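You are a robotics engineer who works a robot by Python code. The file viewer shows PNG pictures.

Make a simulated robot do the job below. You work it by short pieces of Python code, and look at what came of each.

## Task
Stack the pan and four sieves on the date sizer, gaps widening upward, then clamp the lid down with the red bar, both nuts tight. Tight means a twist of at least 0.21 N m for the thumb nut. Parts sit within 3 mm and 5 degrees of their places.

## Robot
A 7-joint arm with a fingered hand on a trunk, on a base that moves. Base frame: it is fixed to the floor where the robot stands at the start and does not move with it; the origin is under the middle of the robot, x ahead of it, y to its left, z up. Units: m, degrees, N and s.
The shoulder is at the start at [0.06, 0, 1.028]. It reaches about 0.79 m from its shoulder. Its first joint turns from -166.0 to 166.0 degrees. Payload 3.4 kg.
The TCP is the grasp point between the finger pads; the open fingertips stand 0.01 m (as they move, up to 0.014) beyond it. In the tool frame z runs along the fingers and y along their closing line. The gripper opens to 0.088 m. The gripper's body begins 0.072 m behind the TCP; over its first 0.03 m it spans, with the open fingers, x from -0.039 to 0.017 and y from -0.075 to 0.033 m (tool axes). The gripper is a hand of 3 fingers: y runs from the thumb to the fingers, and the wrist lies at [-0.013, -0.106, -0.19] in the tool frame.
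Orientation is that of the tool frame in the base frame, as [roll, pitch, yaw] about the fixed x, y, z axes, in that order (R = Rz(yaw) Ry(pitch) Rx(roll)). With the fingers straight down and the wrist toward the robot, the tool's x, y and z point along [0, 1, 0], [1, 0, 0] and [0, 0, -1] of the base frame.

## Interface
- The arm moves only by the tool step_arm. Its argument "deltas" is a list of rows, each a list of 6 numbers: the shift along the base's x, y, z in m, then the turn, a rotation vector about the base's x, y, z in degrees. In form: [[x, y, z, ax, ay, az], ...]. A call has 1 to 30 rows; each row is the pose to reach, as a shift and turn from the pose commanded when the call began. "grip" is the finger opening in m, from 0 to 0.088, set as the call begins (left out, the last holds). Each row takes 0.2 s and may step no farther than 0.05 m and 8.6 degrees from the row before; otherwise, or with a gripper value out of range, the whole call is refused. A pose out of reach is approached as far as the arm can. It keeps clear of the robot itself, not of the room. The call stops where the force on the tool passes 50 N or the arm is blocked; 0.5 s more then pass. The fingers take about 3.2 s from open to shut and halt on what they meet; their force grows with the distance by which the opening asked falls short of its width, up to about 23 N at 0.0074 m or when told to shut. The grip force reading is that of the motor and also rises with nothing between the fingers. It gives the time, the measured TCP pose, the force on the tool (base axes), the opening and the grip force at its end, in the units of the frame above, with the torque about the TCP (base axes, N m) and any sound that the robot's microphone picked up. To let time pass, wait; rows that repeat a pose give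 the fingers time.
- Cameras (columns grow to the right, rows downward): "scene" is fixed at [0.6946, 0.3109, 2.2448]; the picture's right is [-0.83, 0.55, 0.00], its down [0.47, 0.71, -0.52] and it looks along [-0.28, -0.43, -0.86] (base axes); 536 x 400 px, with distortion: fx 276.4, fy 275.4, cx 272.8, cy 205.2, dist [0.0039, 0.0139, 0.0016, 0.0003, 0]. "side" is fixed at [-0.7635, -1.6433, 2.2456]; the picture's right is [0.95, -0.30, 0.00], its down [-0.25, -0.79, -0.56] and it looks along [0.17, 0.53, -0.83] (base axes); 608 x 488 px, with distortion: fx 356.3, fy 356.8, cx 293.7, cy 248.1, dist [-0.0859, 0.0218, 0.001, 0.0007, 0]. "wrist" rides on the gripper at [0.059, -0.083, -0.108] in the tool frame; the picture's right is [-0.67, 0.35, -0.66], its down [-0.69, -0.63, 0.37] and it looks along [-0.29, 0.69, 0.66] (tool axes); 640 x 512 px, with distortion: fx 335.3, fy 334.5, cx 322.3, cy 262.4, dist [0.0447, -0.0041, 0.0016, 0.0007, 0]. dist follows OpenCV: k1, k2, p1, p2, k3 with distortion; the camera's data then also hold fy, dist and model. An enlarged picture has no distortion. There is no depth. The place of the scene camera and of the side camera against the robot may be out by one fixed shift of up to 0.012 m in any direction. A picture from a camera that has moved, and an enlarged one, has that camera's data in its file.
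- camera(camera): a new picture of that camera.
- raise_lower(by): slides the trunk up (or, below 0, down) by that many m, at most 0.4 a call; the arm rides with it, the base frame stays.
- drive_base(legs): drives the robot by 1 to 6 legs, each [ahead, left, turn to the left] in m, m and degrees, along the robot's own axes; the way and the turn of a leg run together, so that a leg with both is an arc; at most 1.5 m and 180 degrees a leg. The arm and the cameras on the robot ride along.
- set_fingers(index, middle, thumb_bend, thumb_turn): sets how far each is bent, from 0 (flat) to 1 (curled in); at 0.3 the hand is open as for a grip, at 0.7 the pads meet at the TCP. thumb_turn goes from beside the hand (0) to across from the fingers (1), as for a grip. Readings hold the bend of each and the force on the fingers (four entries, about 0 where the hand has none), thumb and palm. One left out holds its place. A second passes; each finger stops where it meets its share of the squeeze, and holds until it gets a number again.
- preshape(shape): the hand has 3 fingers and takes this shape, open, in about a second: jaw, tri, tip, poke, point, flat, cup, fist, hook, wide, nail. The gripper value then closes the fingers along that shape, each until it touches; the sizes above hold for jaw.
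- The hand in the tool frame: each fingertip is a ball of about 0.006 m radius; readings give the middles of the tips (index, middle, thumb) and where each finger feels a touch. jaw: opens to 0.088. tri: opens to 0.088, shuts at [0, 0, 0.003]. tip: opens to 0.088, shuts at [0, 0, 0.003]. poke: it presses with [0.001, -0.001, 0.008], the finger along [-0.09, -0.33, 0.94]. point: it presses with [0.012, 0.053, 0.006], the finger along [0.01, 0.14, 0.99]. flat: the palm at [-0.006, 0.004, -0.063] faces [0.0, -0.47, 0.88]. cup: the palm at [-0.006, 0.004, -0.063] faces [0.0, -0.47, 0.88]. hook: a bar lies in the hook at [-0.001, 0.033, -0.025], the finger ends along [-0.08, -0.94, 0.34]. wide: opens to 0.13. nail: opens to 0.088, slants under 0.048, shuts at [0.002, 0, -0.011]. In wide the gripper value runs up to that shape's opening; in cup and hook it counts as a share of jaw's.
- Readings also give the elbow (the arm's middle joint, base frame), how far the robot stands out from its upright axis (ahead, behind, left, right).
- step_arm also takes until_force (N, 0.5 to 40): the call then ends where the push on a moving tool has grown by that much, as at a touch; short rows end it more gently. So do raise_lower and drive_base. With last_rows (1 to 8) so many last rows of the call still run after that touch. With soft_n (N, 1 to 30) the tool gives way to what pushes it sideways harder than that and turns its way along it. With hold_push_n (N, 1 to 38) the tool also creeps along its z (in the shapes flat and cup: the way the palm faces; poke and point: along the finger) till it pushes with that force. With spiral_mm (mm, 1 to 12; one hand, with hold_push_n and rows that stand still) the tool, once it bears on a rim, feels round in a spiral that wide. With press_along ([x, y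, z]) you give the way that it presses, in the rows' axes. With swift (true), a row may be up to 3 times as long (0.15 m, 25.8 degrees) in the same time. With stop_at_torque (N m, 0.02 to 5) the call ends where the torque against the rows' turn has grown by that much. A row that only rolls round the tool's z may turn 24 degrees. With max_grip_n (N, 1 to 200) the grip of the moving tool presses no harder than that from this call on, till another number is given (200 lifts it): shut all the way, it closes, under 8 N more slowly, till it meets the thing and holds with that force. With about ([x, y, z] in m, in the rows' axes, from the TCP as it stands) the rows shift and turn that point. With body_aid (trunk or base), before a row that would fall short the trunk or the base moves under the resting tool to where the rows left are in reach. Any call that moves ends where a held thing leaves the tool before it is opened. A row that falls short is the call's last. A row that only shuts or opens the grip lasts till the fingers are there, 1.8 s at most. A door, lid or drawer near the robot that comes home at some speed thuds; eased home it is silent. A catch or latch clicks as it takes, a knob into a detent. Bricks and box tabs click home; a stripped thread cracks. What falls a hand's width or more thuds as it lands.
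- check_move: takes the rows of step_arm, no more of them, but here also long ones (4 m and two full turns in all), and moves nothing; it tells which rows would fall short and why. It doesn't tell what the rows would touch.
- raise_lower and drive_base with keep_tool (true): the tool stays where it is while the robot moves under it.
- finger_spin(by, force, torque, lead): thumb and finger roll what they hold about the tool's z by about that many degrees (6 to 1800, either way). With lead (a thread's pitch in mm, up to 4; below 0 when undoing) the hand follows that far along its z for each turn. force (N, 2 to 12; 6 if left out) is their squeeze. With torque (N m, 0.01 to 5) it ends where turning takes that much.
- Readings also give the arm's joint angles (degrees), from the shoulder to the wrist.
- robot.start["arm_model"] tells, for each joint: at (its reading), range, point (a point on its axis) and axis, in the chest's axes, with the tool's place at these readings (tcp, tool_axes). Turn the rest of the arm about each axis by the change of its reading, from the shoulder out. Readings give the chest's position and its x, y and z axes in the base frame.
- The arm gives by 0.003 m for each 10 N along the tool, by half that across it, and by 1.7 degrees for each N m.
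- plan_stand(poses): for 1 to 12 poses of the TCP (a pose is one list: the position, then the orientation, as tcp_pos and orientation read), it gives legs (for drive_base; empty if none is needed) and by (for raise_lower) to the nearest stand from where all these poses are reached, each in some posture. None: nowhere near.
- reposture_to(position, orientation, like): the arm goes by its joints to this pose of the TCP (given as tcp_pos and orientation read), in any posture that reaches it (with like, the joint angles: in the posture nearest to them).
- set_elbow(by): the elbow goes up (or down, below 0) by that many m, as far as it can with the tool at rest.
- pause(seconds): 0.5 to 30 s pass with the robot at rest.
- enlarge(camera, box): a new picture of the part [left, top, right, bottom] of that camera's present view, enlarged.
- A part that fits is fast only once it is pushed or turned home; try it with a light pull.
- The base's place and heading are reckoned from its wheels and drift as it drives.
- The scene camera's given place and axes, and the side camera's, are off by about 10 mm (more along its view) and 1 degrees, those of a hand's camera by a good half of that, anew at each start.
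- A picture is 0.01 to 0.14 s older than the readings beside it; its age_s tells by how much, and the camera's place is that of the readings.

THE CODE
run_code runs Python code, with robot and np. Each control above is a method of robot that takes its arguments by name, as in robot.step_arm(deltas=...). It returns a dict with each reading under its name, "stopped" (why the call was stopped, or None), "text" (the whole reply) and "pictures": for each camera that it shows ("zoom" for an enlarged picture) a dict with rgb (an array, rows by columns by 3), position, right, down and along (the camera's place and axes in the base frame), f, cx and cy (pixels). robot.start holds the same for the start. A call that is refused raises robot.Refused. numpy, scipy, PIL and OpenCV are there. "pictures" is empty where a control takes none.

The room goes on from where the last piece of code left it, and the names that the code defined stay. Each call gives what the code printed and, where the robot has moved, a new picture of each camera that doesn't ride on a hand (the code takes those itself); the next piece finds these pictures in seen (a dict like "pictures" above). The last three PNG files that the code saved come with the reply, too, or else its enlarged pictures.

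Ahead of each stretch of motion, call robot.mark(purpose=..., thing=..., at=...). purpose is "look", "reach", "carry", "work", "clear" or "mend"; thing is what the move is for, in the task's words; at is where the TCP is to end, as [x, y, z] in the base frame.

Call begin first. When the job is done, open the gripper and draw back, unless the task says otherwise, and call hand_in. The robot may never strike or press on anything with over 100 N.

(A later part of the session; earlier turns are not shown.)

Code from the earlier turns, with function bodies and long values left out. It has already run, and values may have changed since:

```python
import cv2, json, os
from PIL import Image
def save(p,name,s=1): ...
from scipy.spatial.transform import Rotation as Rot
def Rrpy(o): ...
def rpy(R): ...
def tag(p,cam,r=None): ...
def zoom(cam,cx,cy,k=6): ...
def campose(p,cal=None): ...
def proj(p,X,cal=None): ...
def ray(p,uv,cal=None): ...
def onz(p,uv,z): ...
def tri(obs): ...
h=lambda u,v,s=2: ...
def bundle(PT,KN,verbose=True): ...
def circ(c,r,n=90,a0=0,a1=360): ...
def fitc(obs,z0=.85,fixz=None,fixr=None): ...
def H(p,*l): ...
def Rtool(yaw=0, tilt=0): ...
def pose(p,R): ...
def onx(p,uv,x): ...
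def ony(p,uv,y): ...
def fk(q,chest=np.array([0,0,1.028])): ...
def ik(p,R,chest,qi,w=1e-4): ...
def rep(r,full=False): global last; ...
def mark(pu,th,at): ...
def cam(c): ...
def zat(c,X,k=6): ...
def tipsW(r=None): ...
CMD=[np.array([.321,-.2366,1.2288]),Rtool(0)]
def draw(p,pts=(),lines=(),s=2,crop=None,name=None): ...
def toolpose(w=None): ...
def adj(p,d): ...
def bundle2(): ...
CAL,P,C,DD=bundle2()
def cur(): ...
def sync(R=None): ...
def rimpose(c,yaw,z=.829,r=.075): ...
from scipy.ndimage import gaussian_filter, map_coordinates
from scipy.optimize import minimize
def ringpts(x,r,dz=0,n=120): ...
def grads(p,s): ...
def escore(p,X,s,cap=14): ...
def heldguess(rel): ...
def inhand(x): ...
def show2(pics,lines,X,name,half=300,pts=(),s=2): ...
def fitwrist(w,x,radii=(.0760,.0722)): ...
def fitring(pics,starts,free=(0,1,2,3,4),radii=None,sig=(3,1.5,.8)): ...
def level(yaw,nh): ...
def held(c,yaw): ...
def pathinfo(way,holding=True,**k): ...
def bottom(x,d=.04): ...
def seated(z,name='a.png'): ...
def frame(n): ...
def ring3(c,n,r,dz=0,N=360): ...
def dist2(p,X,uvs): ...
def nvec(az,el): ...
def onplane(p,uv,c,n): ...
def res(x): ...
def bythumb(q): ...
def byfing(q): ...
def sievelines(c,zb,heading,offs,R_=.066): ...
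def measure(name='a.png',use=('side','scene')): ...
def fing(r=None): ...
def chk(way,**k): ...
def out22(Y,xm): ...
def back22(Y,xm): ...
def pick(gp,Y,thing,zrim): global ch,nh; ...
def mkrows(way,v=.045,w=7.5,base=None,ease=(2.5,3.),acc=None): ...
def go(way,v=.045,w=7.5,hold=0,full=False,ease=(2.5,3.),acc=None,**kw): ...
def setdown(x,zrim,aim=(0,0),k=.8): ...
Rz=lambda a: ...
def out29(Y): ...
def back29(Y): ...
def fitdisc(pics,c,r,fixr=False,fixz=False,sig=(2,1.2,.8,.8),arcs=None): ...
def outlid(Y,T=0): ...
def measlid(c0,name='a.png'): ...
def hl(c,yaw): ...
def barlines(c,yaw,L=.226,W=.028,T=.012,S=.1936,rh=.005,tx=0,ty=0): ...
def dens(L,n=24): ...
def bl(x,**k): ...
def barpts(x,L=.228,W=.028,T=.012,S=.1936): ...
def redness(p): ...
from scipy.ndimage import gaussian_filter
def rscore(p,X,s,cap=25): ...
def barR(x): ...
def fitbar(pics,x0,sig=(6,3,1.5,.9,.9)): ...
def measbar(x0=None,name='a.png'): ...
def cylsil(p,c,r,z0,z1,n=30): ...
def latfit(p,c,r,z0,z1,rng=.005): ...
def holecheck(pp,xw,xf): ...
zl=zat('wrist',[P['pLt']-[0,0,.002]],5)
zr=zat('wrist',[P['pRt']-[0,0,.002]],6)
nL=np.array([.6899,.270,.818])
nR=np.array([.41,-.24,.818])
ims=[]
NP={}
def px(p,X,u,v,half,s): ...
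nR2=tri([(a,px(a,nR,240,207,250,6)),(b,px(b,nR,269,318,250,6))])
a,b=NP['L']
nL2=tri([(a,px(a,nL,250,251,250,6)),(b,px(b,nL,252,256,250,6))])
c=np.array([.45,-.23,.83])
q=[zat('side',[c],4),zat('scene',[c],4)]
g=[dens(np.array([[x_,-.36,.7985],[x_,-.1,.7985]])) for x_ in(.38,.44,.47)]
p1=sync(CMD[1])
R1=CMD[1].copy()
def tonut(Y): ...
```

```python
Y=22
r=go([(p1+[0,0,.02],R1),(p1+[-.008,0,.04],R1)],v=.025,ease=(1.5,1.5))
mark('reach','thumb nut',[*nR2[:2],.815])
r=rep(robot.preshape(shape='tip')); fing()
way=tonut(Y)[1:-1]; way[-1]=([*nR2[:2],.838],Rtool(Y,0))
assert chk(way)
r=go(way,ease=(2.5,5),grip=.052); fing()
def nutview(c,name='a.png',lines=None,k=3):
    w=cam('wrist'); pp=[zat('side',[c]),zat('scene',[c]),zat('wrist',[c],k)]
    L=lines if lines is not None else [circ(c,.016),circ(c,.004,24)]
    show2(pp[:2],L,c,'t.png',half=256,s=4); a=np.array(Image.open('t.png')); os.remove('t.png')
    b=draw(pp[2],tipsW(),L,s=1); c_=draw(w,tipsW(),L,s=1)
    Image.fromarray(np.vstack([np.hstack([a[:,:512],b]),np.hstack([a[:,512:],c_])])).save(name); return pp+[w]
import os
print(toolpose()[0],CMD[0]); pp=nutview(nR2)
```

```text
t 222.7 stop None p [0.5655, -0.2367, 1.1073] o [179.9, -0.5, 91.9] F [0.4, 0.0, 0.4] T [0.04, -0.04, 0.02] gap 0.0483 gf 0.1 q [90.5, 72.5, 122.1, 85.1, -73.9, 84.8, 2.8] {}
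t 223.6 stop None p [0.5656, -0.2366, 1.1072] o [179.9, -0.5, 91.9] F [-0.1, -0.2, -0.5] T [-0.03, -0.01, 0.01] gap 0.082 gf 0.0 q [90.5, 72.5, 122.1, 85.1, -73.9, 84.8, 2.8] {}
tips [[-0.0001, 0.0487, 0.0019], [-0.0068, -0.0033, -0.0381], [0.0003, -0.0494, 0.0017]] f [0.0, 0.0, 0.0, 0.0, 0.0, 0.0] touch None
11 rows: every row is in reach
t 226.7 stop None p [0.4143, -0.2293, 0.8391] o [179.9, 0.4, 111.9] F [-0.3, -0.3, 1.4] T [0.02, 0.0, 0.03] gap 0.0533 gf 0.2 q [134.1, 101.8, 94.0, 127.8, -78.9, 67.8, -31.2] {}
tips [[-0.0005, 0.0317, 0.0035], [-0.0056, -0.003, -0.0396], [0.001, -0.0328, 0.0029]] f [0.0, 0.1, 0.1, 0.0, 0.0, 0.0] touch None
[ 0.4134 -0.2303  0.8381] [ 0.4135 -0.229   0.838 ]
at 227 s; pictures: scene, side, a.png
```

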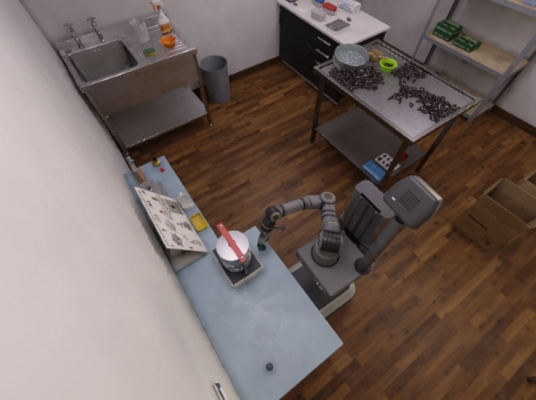

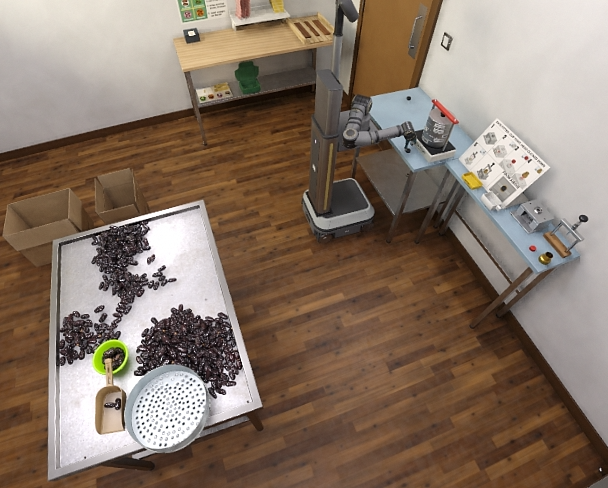

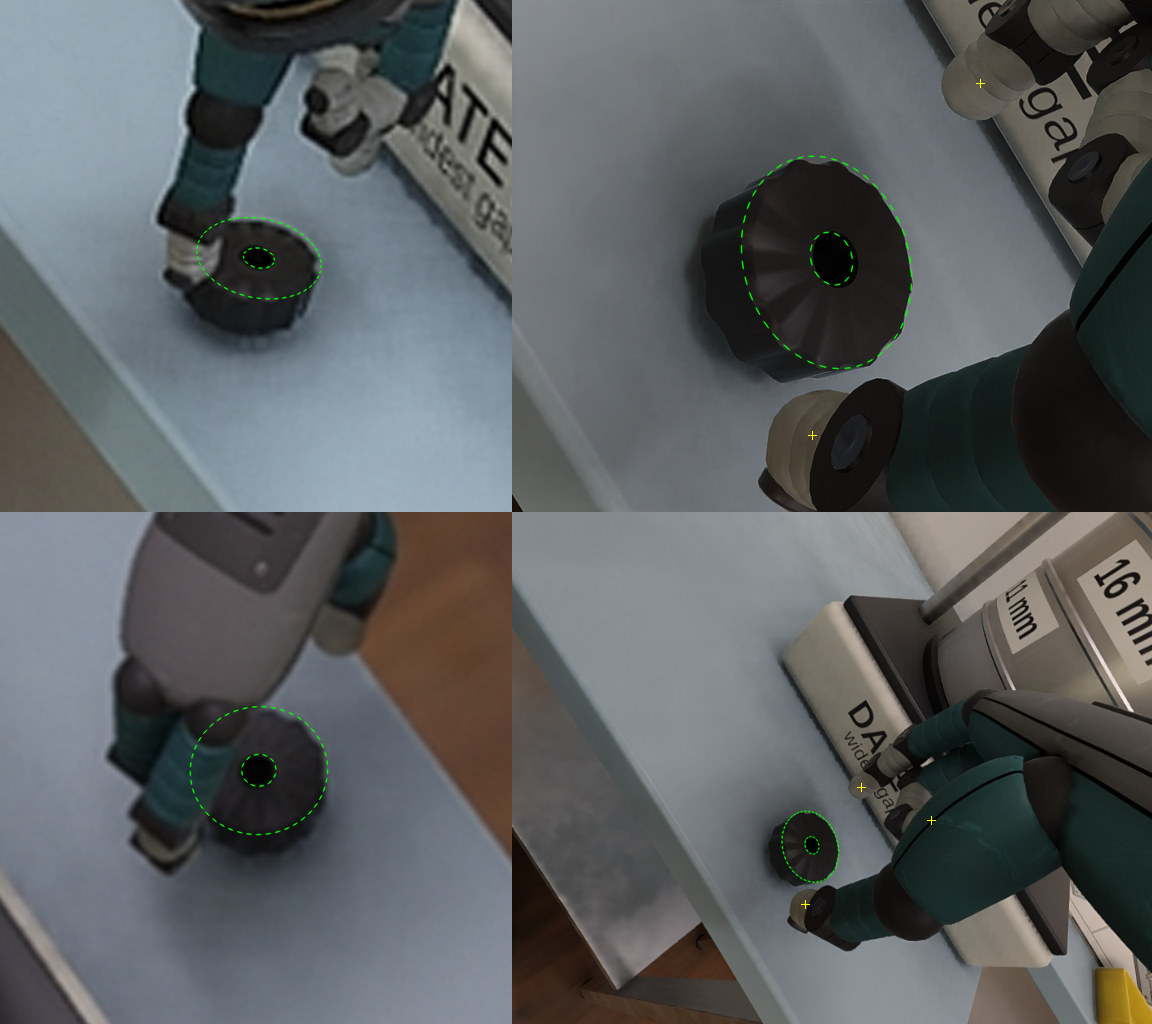

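```python
Rn=Rtool(Y,0); g=CMD[0]+[0,.0008,-.0225]
r=go([(g,Rn)],v=.008,ease=(1,2.5),grip=.042); fing(); print(toolpose()[0])
pp=nutview(nR2)
```

```text
t 227.8 stop None p [0.4125, -0.2288, 0.817] o [179.9, 0.4, 111.9] F [-0.4, -0.2, 0.2] T [0.0, -0.02, -0.01] gap 0.0415 gf 0.1 q [134.8, 99.4, 89.0, 127.9, -79.3, 62.7, -32.9] {}
tips [[0.0003, 0.0271, 0.0029], [-0.008, -0.0029, -0.0393], [0.0007, -0.0279, 0.0029]] f [0.0, 0.0, 0.0, 0.0, 0.1, 0.1] touch None
[ 0.4142 -0.2287  0.816 ]
at 228 s; pictures: scene, side, a.png
```

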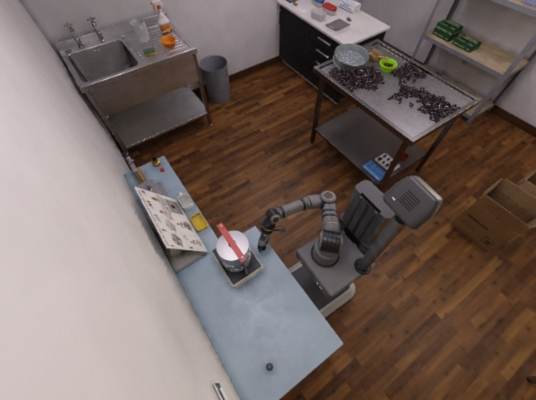

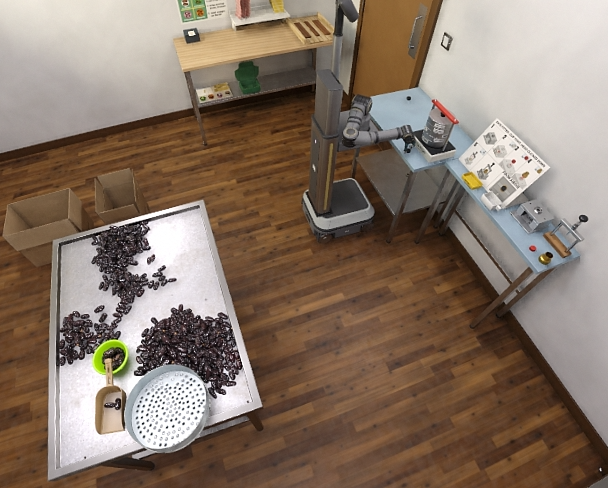

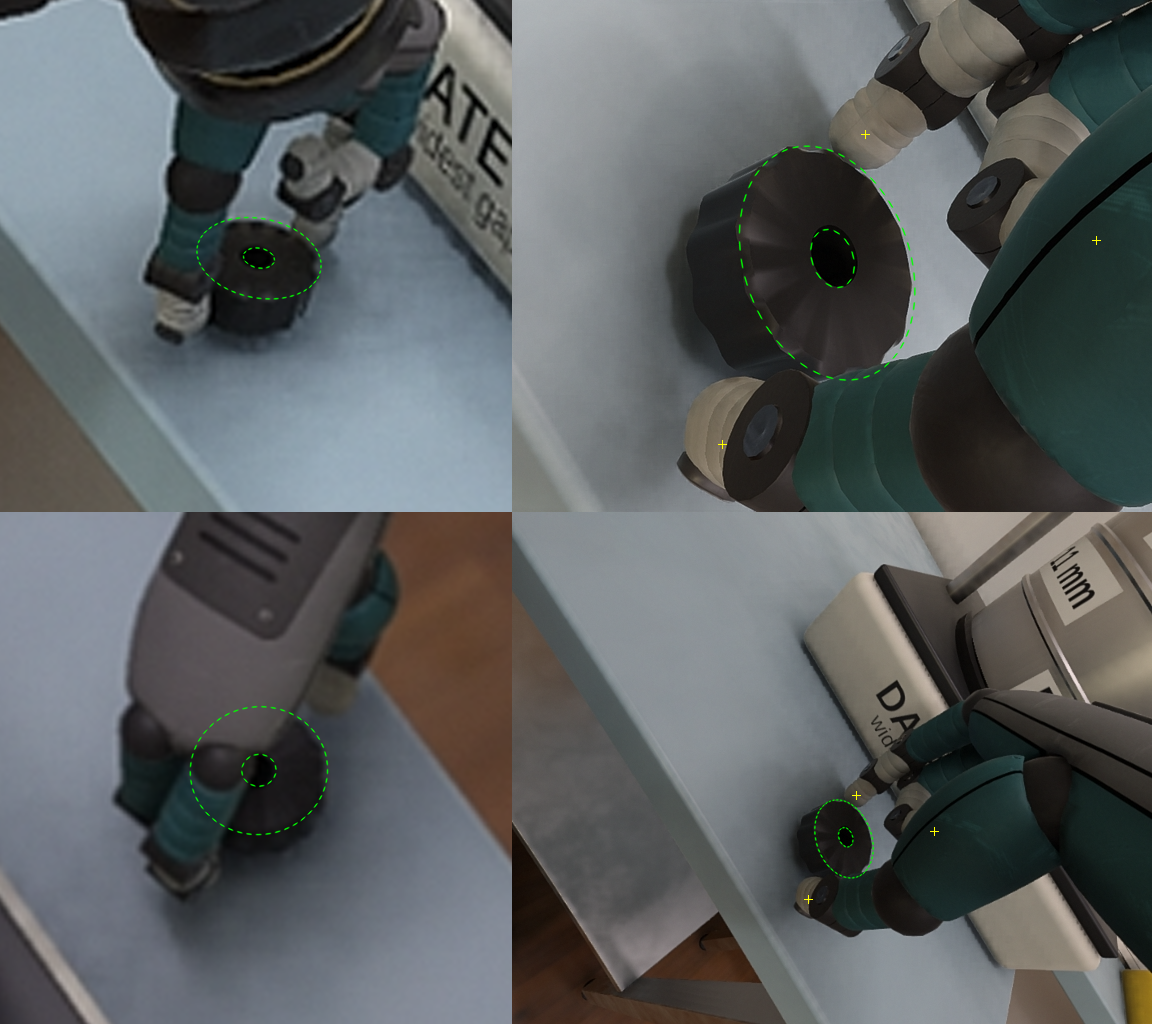

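```python
zref=pp[2]; tref=toolpose(pp[3])
r=go([(CMD[0]+[0,0,-.0005],Rn)],grip=.018,max_grip_n=8,hold=1); fing()
if r['finger forces'][0]>3:
    mark('carry','thumb nut',[*P['pRt'][:2],1.097])
    r=go([(CMD[0]+[0,0,.03],Rn)],v=.012,ease=(3,2)); fing()
t,Rt=toolpose(); print(t); pp=nutview(t+[0,0,.003])
```

```text
t 229.0 stop None p [0.4125, -0.2287, 0.817] o [179.9, 0.4, 111.9] F [0.4, 0.1, 0.6] T [-0.01, 0.03, 0.0] gap 0.0283 gf 7.7 q [134.8, 99.4, 89.0, 127.9, -79.3, 62.7, -32.9] {}
tips [[-0.0001, 0.0201, 0.0031], [-0.0068, -0.0033, -0.0448], [0.0001, -0.0192, 0.0024]] f [6.4, 0.0, 0.0, 0.1, 6.4, 0.0] touch [[-0.0002, 0.016, 0.003], None, [0.0008, -0.0153, 0.0016]]
t 230.5 stop None p [0.414, -0.2282, 0.8452] o [179.9, 0.4, 111.9] F [-0.3, -0.7, 0.0] T [0.01, 0.01, 0.03] gap 0.0282 gf 7.5 q [134.0, 97.1, 93.8, 127.9, -75.2, 64.8, -31.5] {}
tips [[-0.0001, 0.0201, 0.0031], [-0.0073, -0.0014, -0.0494], [0.0001, -0.0192, 0.0024]] f [6.4, 0.0, 0.0, 0.0, 6.3, 0.1] touch [[-0.0003, 0.0157, 0.0028], None, [0.0009, -0.015, 0.0022]]
[ 0.4131 -0.2289  0.8461]
at 230 s; pictures: scene, side, a.png
```

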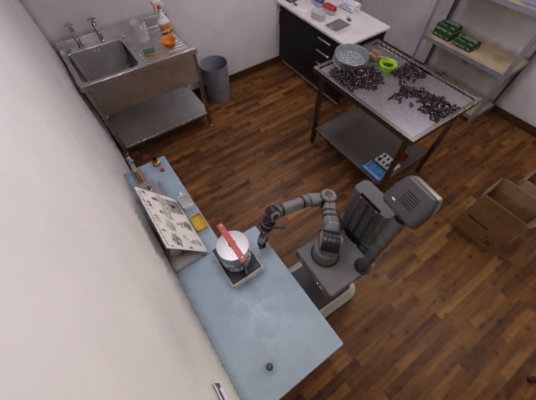

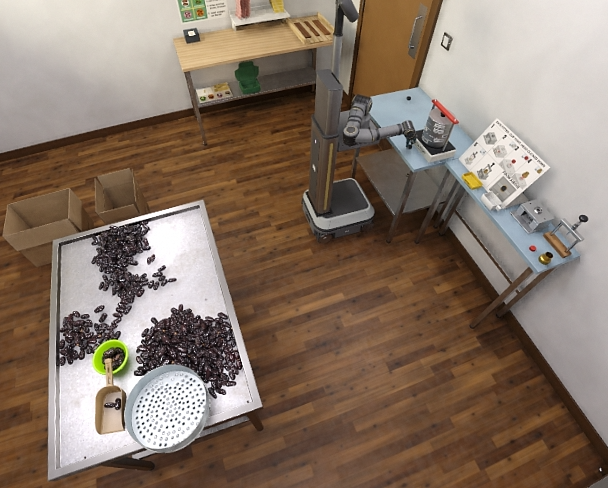

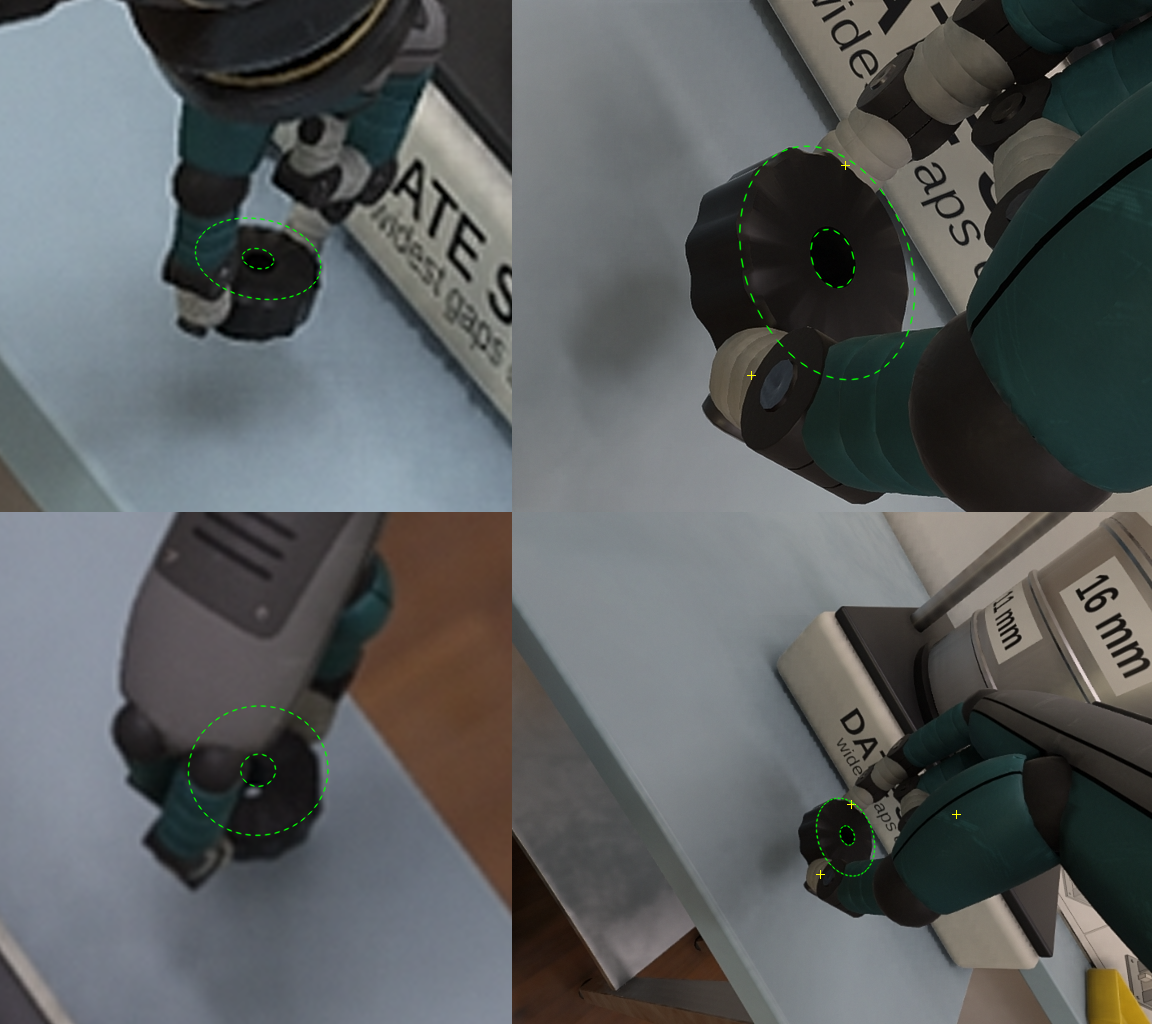

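```python
SR=np.r_[P['pRt'][:2],1.0825]; SL=np.r_[P['pLt'][:2],1.0825]
sync(Rn); Y2=8; Rs=Rtool(Y2,0)
way=[([.41,-.235,.96],Rtool(20,0)),([.43,-.275,1.085],Rtool(16,0)),([.51,-.318,1.135],Rtool(11,0)),([SR[0]-.004,SR[1]+.001,1.128],Rs),([SR[0]+.001,SR[1],1.107],Rs)]
assert chk(way)
print(chk(way+[([*SR[:2],1.097],Rs)]+[([*SR[:2],1.097],Rtool(y,0)) for y in(-30,-70,-110)]))
r=go(way,ease=(3,5),acc=.012); fing()
t,Rt=toolpose(); print(t,CMD[0])
pp=nutview(t+[0,0,-.008],lines=[circ(t+[0,0,.0025],.016),circ(t+[0,0,.003],.004,24),circ(SR,.003,24),circ(np.r_[SR[:2],1.0704],.004,24)])
```

```text
12 rows: every row is in reach
28 rows: every row is in reach
True
t 234.2 stop None p [0.5769, -0.3329, 1.1068] o [179.9, 0.1, 97.8] F [0.4, -0.2, -0.3] T [0.0, 0.0, 0.01] gap 0.028 gf 7.7 q [82.7, 65.0, 106.9, 53.8, -60.5, 84.7, -26.5] {}
tips [[0.001, 0.0196, 0.0033], [-0.0073, -0.0014, -0.0494], [0.0012, -0.0207, 0.0036]] f [6.5, 0.1, 0.0, 0.0, 6.5, 0.0] touch [[0.0008, 0.0159, 0.0036], None, [0.0011, -0.0159, 0.0023]]
[ 0.5772 -0.3328  1.1061] [ 0.5769 -0.3332  1.107 ]
at 234 s; pictures: scene, side, a.png
```

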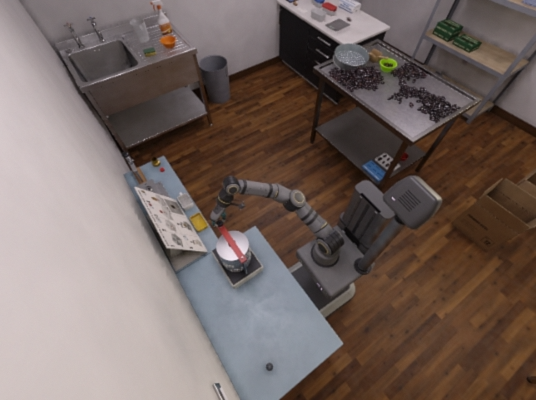

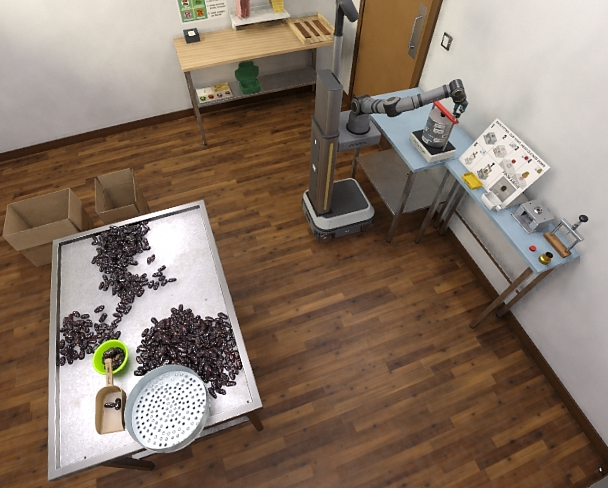

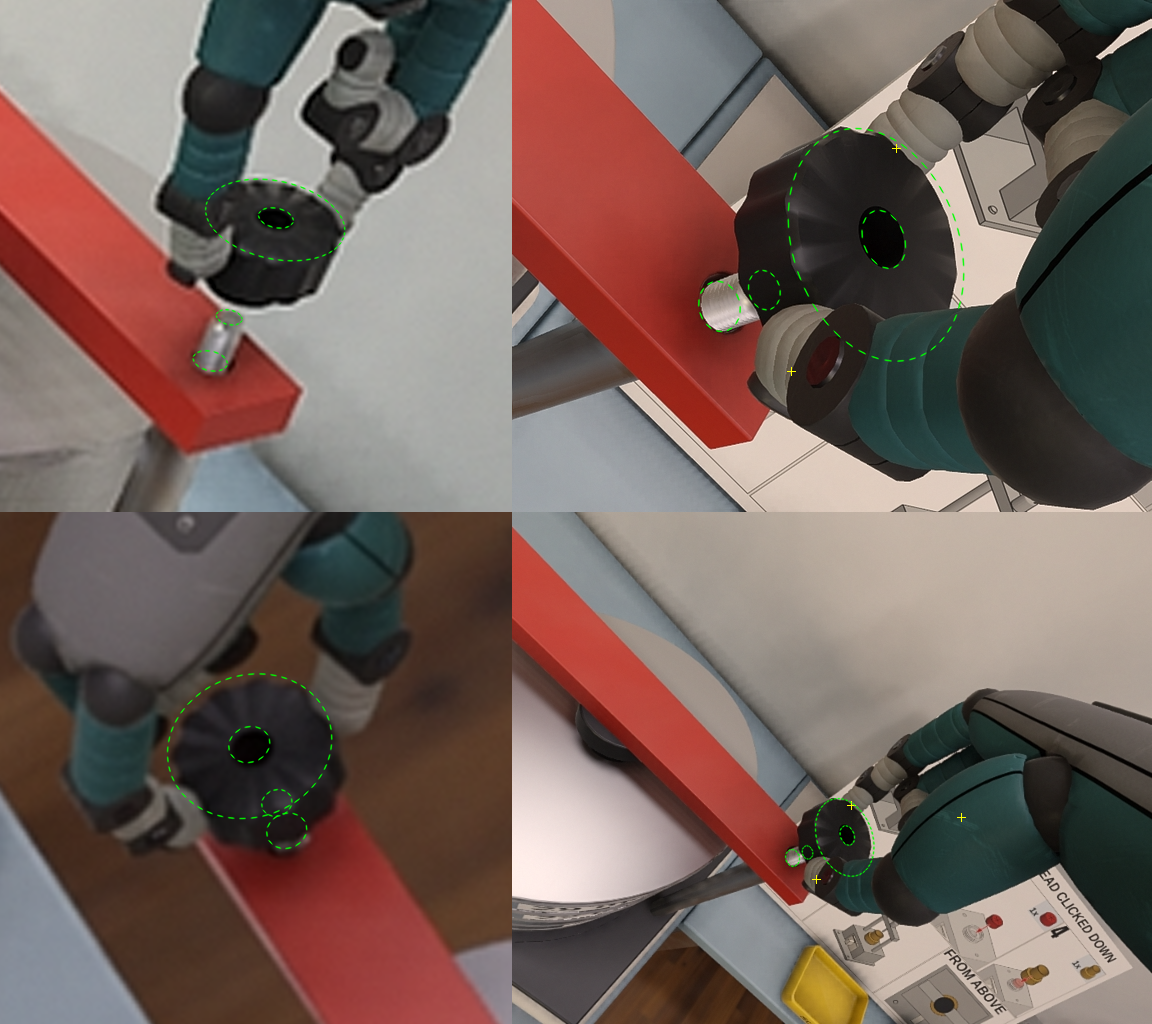

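```python
def nutlines(x,sh):
    # x: hole centre(3), tilt(2), phase ; sh: r0,amp,dtop,dbot
    th=np.linspace(0,2*np.pi,193); rr=sh[0]+sh[1]*np.cos(12*(th-np.radians(x[5]))); Rm=Rot.from_rotvec([x[3],x[4],0],degrees=True).as_matrix()
    o=lambda z:x[:3]+np.c_[rr*np.cos(th),rr*np.sin(th),np.full(len(th),-z)]@Rm.T
    return [o(sh[2]),o(sh[3]),x[:3]+circ([0,0,0],.004,32)@Rm.T]
def gam(p):
    q={k:v for k,v in p.items() if isinstance(k,str) and not k.startswith('_') and k not in('g','grads')}; q['rgb']=(255*(p['rgb']/255.)**.5).astype(np.uint8); return q
c=t+[0,0,-.008]; Z=[gam(zat('side',[c])),gam(zat('scene',[c])),gam(zat('wrist',[c],4.5))]
x0=np.r_[t+[0,0,.003],0,0,0]
im=[draw(Z[2],[],[],s=2)]
Image.fromarray(im[0]).save('a.png')
show2(Z[:2],[],c,'b.png',half=350,s=8)
```

```text
at 234 s; pictures: a.png, b.png
```

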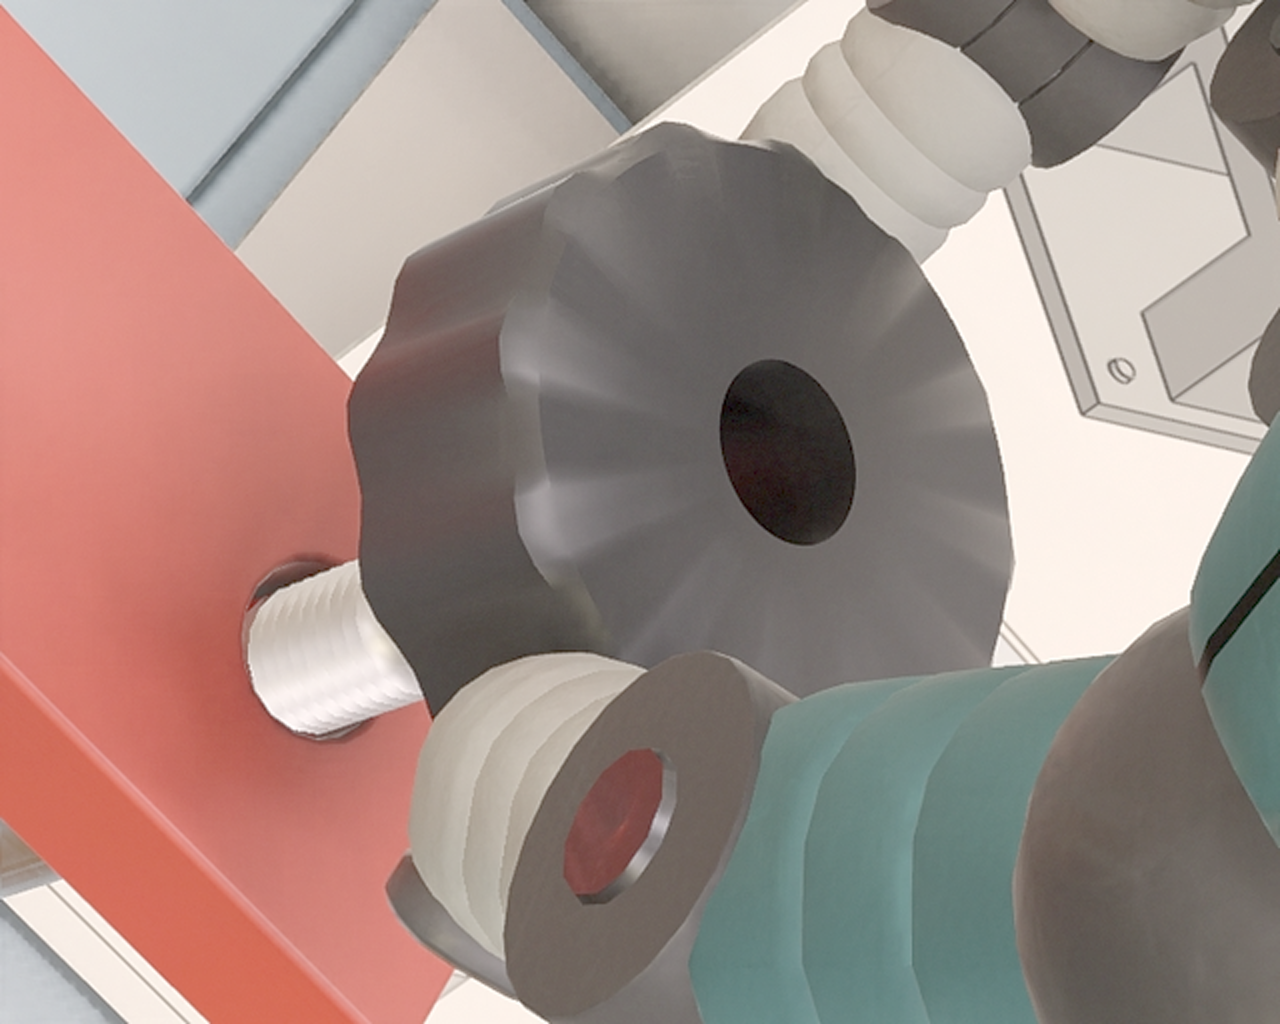

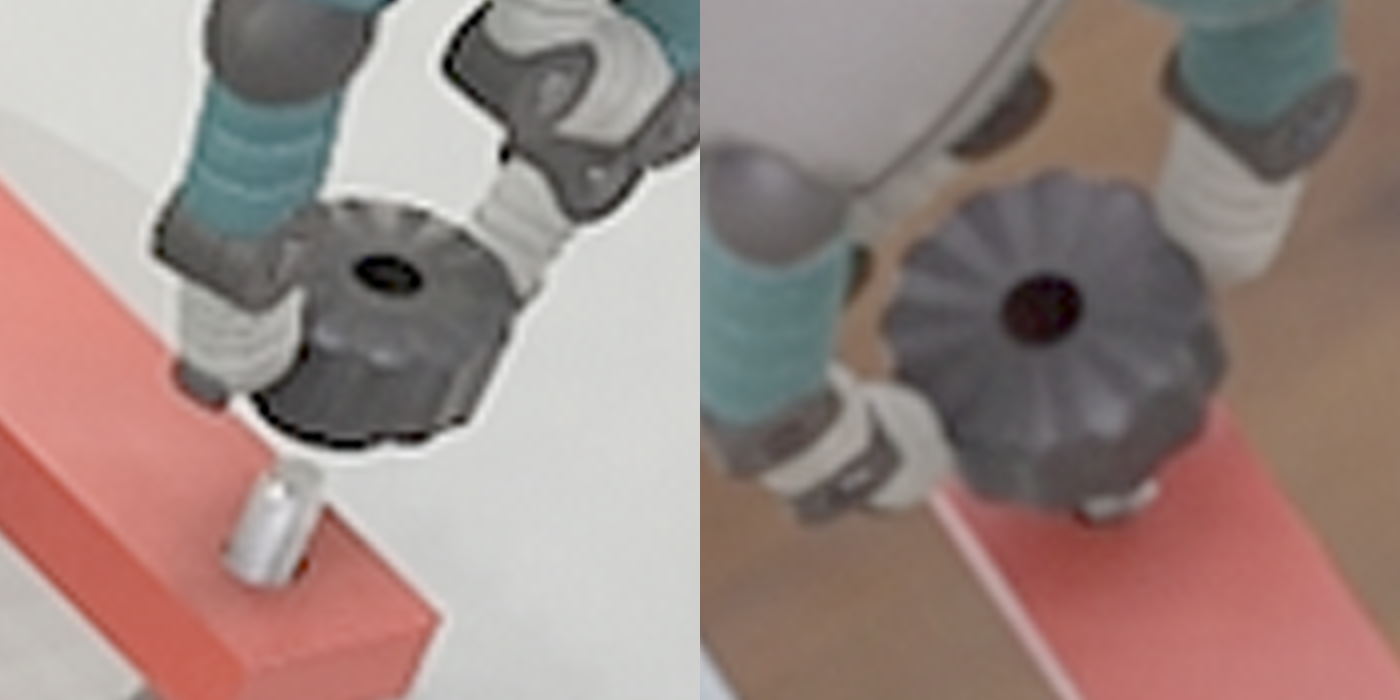

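```python
def latoff(p,uvh,uvs,zh,zs):
    a=onz(p,uvh,zh); b=onz(p,uvs,zs); Cc,_=campose(p); d=b[:2]-Cc[:2]; d/=np.linalg.norm(d); l=np.array([-d[1],d[0]])
    return l,(b-a)[:2]@l,a,b
hs=px(Z[0],c,388,273,350,8); hc=px(Z[1],c,343,310,350,8); hw=h(788,452)
print('hole tri',tri([(Z[0],hs),(Z[1],hc)]))
zh=tri([(Z[0],hs),(Z[1],hc)])[2]
O=[latoff(Z[0],hs,px(Z[0],c,298,471,350,8),zh,1.0825),latoff(Z[1],hc,proj(Z[1],SR)[0],zh,1.0825),latoff(Z[2],hw,h(370,634),zh,1.078)]
for o in O: print(o)
A=np.array([o[0] for o in O]); b=np.array([o[1] for o in O]); d=np.linalg.lstsq(A,b,rcond=None)[0]; print('stud-hole',d,A@d-b)
# tilt from the hole's ellipse
def fithole(p,c0,r0=.0041):
    Cc,_=campose(p); v=(c0-Cc)/np.linalg.norm(c0-Cc); e1=np.cross(v,[0,0,1]); e1/=np.linalg.norm(e1); e2=np.cross(v,e1); x=np.zeros(5)
    mk=lambda x:ringpts(np.r_[c0+.0002*(x[0]*e1+x[1]*e2),2*x[2],2*x[3]],r0+.0001*x[4])
    for s in(4,2,1,1):
        x=minimize(lambda y:-escore(p,mk(y),s,40),x,method='Nelder-Mead',options=dict(initial_simplex=x+np.vstack([np.zeros(5),np.eye(5)*s/2]),xatol=.005,fatol=1e-6)).x
    return c0+.0002*(x[0]*e1+x[1]*e2),2*x[2:4],r0+.0001*x[4]
print(fithole(Z[2],O[2][2])); print(fithole(gam(zref),nR2))
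```

```text
hole tri [ 0.5772 -0.3321  1.1086]
(array([-0.7002,  0.714 ]), np.float64(0.0003659118996006121), array([ 0.5776, -0.3323,  1.1086]), array([ 0.5761, -0.3332,  1.0825]))
(array([ 0.984 , -0.1784]), np.float64(-0.0007960158911920088), array([ 0.5769, -0.3319,  1.1086]), array([ 0.5759, -0.3332,  1.0825]))
(array([0.4781, 0.8783]), np.float64(-0.001264687155753348), array([ 0.5776, -0.3326,  1.1086]), array([ 0.5749, -0.3326,  1.078 ]))
stud-hole [-0.0011 -0.0008] [-0.0001 -0.0001  0.0001]
(array([ 0.5776, -0.3326,  1.1086]), array([1.2915, 1.3128]), np.float64(0.004300306584447105))
(array([ 0.4138, -0.2288,  0.8187]), array([-0.2877, -0.0563]), np.float64(0.0042530006989399075))
at 234 s; pictures: none, as the robot has not moved
```

```python
Rs2=Rot.from_rotvec([-1.1,-1.1,0],degrees=True).as_matrix()@Rs; p0=CMD[0]+[-.001,-.0008,0]
r=go([(p0+[0,0,-.003],Rs2),(p0+[0,0,-.0125],Rs2)],v=.0015,w=.8,ease=(1,1),until_force=3); fing()
def nutstate(S,name='a.png'):
    t,Rt=toolpose(); c=np.r_[S[:2],t[2]-.004]; Z=[gam(zat('side',[c])),gam(zat('scene',[c])),gam(zat('wrist',[c],4))]; obs=[]
    for p in Z:
        best=[]
        g=gaussian_filter(p['rgb'].astype(float).mean(2),1)
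        for dz in np.arange(-.006,.0101,.0005):
            for dx in np.arange(-.002,.0021,.0005):
                for dy in np.arange(-.002,.0021,.0005):
                    X=np.r_[S[:2]+[dx,dy],t[2]+dz]; u=proj(p,np.vstack([circ(X,.0034,11),circ(X,.0052,11)])); v=map_coordinates(g,[u[:,1],u[:,0]],order=1)
                    best.append((np.minimum(v[12:]-v[:12],40).mean()-.2*v[:12].mean(),X))
        s_,X=max(best,key=lambda b:b[0]); obs.append((p,proj(p,X)[0],s_))
    ok=[(p,u) for p,u,s_ in obs if s_>12]; X=tri(ok) if len(ok)>1 else onz(obs[2][0],obs[2][1],t[2]+.0025)
    f=fithole(Z[2],onz(Z[2],obs[2][1],X[2])); print('tool',t,'hole',X,'off',X[:2]-S[:2],'tilt',f[1],'scores',[round(o[2]) for o in obs],'hole in tool',(f[0]-t)@Rt)
    L=[circ(X,.0043,24)]
    show2(Z[:2],L,c,'t.png',half=256,s=6); a=np.array(Image.open('t.png')); os.remove('t.png')
    Image.fromarray(np.hstack([a,draw(Z[2],[],L,s=1)])).save(name); return X,Z
X,Z=nutstate(SR)
```

```text
t 236.4 stop None p [0.5766, -0.3345, 1.0947] o [179.3, 1.5, 97.9] F [0.3, 1.1, 0.6] T [-0.01, -0.02, 0.02] gap 0.0284 gf 7.2 q [86.4, 66.4, 107.0, 59.9, -60.8, 80.9, -25.7] {}
tips [[0.001, 0.0196, 0.0033], [-0.0073, -0.0014, -0.0494], [-0.0002, -0.0202, 0.0018]] f [7.4, 0.0, 0.0, 0.1, 7.2, 0.1] touch [[0.0001, 0.0148, 0.0029], None, [0.0001, -0.0164, 0.002]]
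tool [ 0.5775 -0.3354  1.0932] hole [ 0.5756 -0.3348  1.0964] off [-0.0003 -0.0017] tilt [3.9136 0.0364] scores [27, 30, 33] hole in tool [-0.0003 -0.0008 -0.0034]
at 236 s; pictures: scene, side, a.png
```

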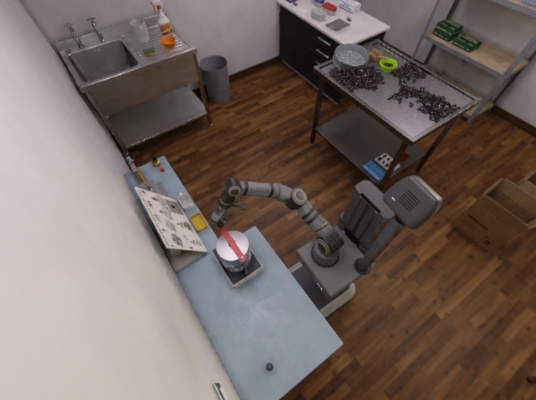

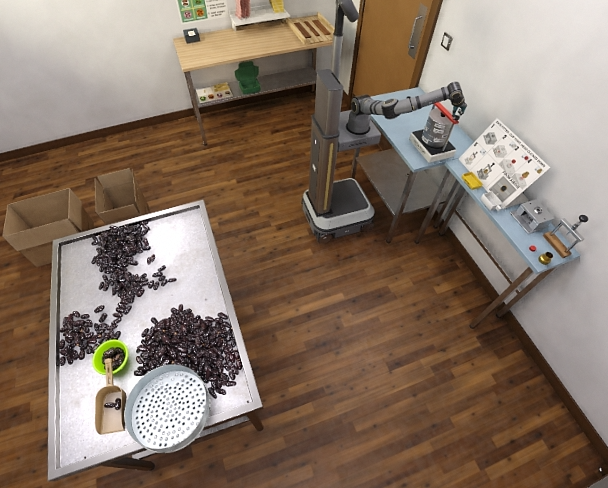

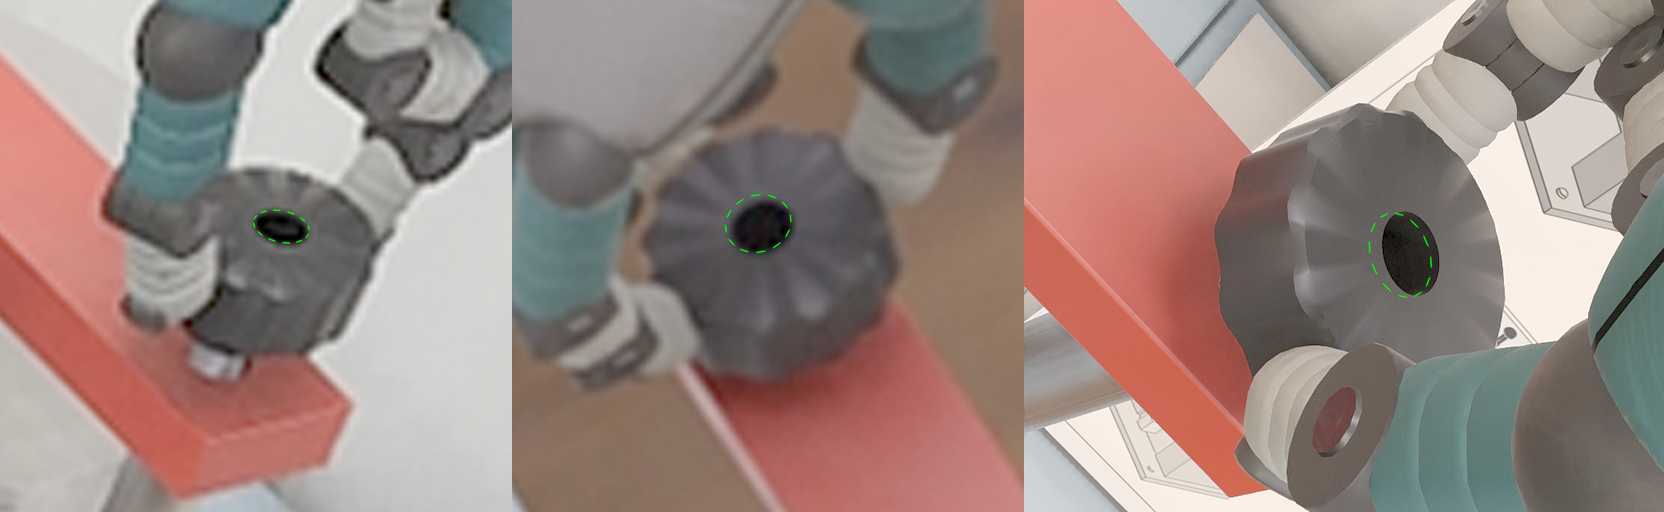

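```python
p0=CMD[0]+[0,.0013,0]; Rs3=Rot.from_rotvec([0,-.5,0],degrees=True).as_matrix()@Rs
r=go([(p0+[0,0,-.0003],Rs3),(p0+[0,0,-.005],Rs3)],v=.001,w=.8,ease=(1,1),until_force=2.5); fing()
X,Z=nutstate(SR)
```

```text
t 238.7 stop stopped in row 7: the force on the tool changed by as much as was asked; the commanded pose now lies on the row's line, as far along as the tool got p [0.5753, -0.3328, 1.0922] o [179.6, 0.4, 97.8] F [-1.0, 0.7, 0.7] T [0.0, 0.0, -0.02] gap 0.0281 gf 8.0 q [85.6, 66.5, 106.4, 58.7, -60.2, 81.7, -25.7] {}
tips [[0.001, 0.0196, 0.0033], [-0.0073, -0.0014, -0.0494], [-0.0002, -0.0202, 0.0018]] f [6.9, 0.0, 0.1, 0.1, 7.3, 0.0] touch [[0.0007, 0.0158, 0.0028], None, [0.0001, -0.016, 0.0024]]
tool [ 0.5767 -0.3329  1.0915] hole [ 0.5764 -0.3331  1.0932] off [0.0005 0.0001] tilt [-0.4154  0.0053] scores [27, 23, 31] hole in tool [-0.0007  0.0007 -0.0021]
at 239 s; pictures: scene, side, a.png
```

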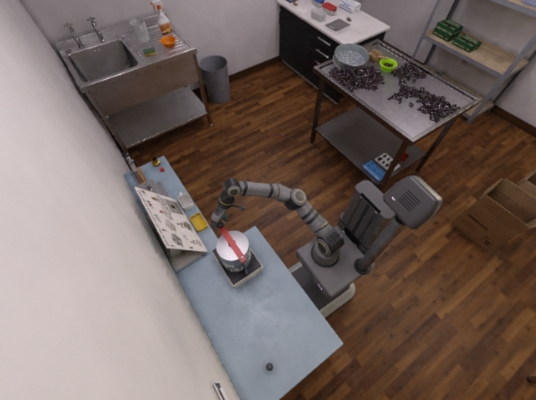

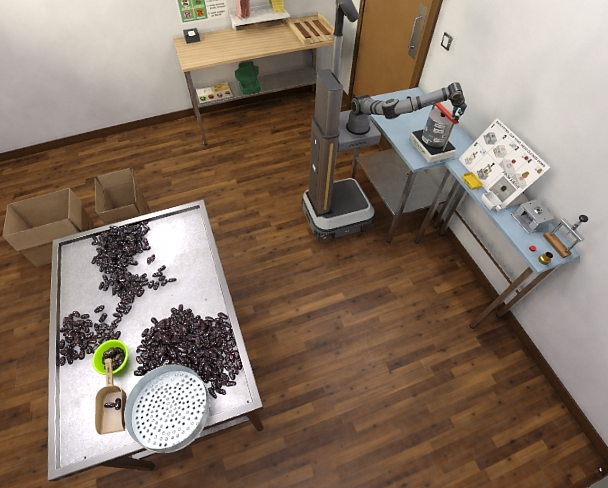

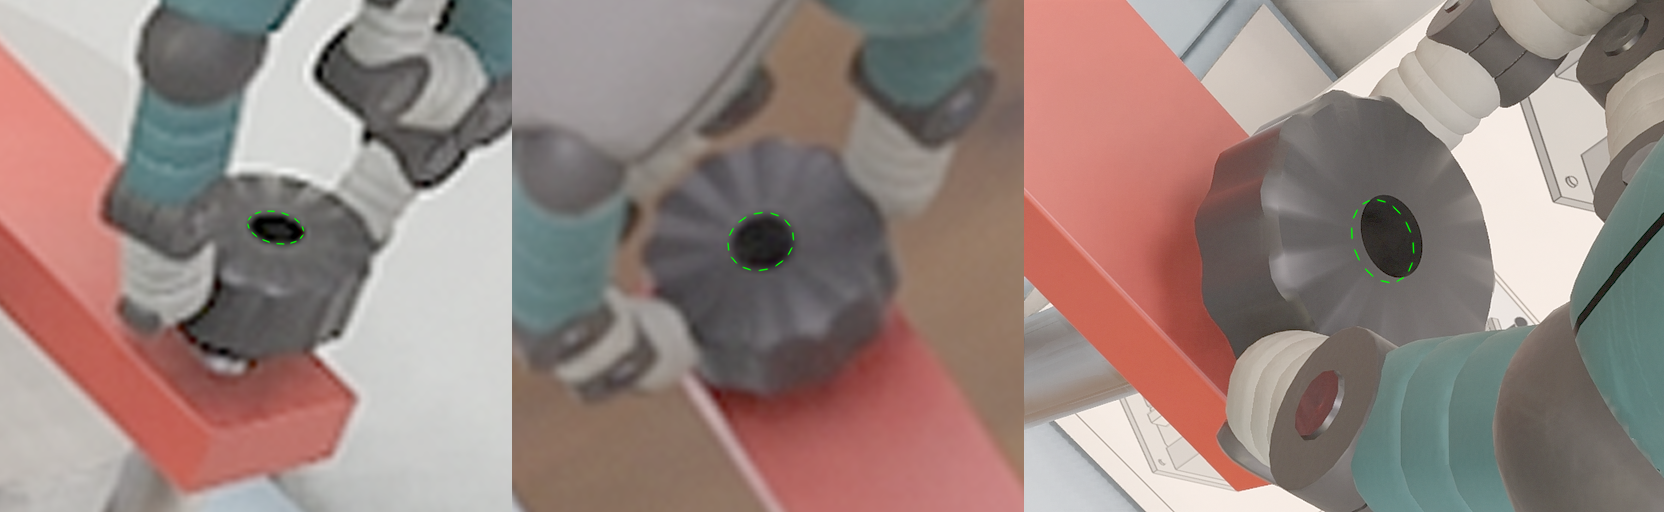

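```python
mark('work','thumb nut',[*SR[:2],1.088])
r=rep(robot.finger_spin(by=360,force=6,torque=.28,lead=1.25),full=True)
X,Z=nutstate(SR)
```

```text
t: 261.1
tcp_pos: [0.5753, -0.3337, 1.0896]
orientation: [179.6, 0.4, 97.8]
ft_force: [-0.6, -0.1, 0.1]
torque: [0.01, 0.01, -0.01]
finger_gap: 0.0288
gripper_force: 0.0
shape: tip
bend: [0.55, 0.96, 0.6, 1.0]
finger forces: [0.0, 0.1, 0.0, 0.1, 0.1, 0.0]
fingertips: [[0.0077, 0.022, 0.003], [-0.0071, -0.0017, -0.0437], [-0.0085, -0.0221, 0.0035]]
joint angles: [85.9, 66.6, 106.4, 59.2, -60.2, 81.4, -25.6]
elbow: [0.2247, -0.2328, 1.1407]
trunk travel left (down, up): [-0.501, 0.089]
robot x, y, heading: [0.1141, 0.0027, -0.1]
stands out: [0.505, 0.249, 0.238, 0.407]
chest position: [0.111, -0.0007, 1.028]
chest axes: [[1.0, 0.0023, 0.0004], [-0.0023, 1.0, 0.0003], [-0.0004, -0.0003, 1.0]]
fingers rolled: 359.0
strokes: 11
tool [ 0.5759 -0.3337  1.0902] hole [ 0.5759 -0.3339  1.0918] off [ 0.     -0.0008] tilt [0.1186 0.1601] scores [22, 15, 32] hole in tool [-0.0007  0.0006 -0.0018]
at 261 s; pictures: scene, side, a.png
```

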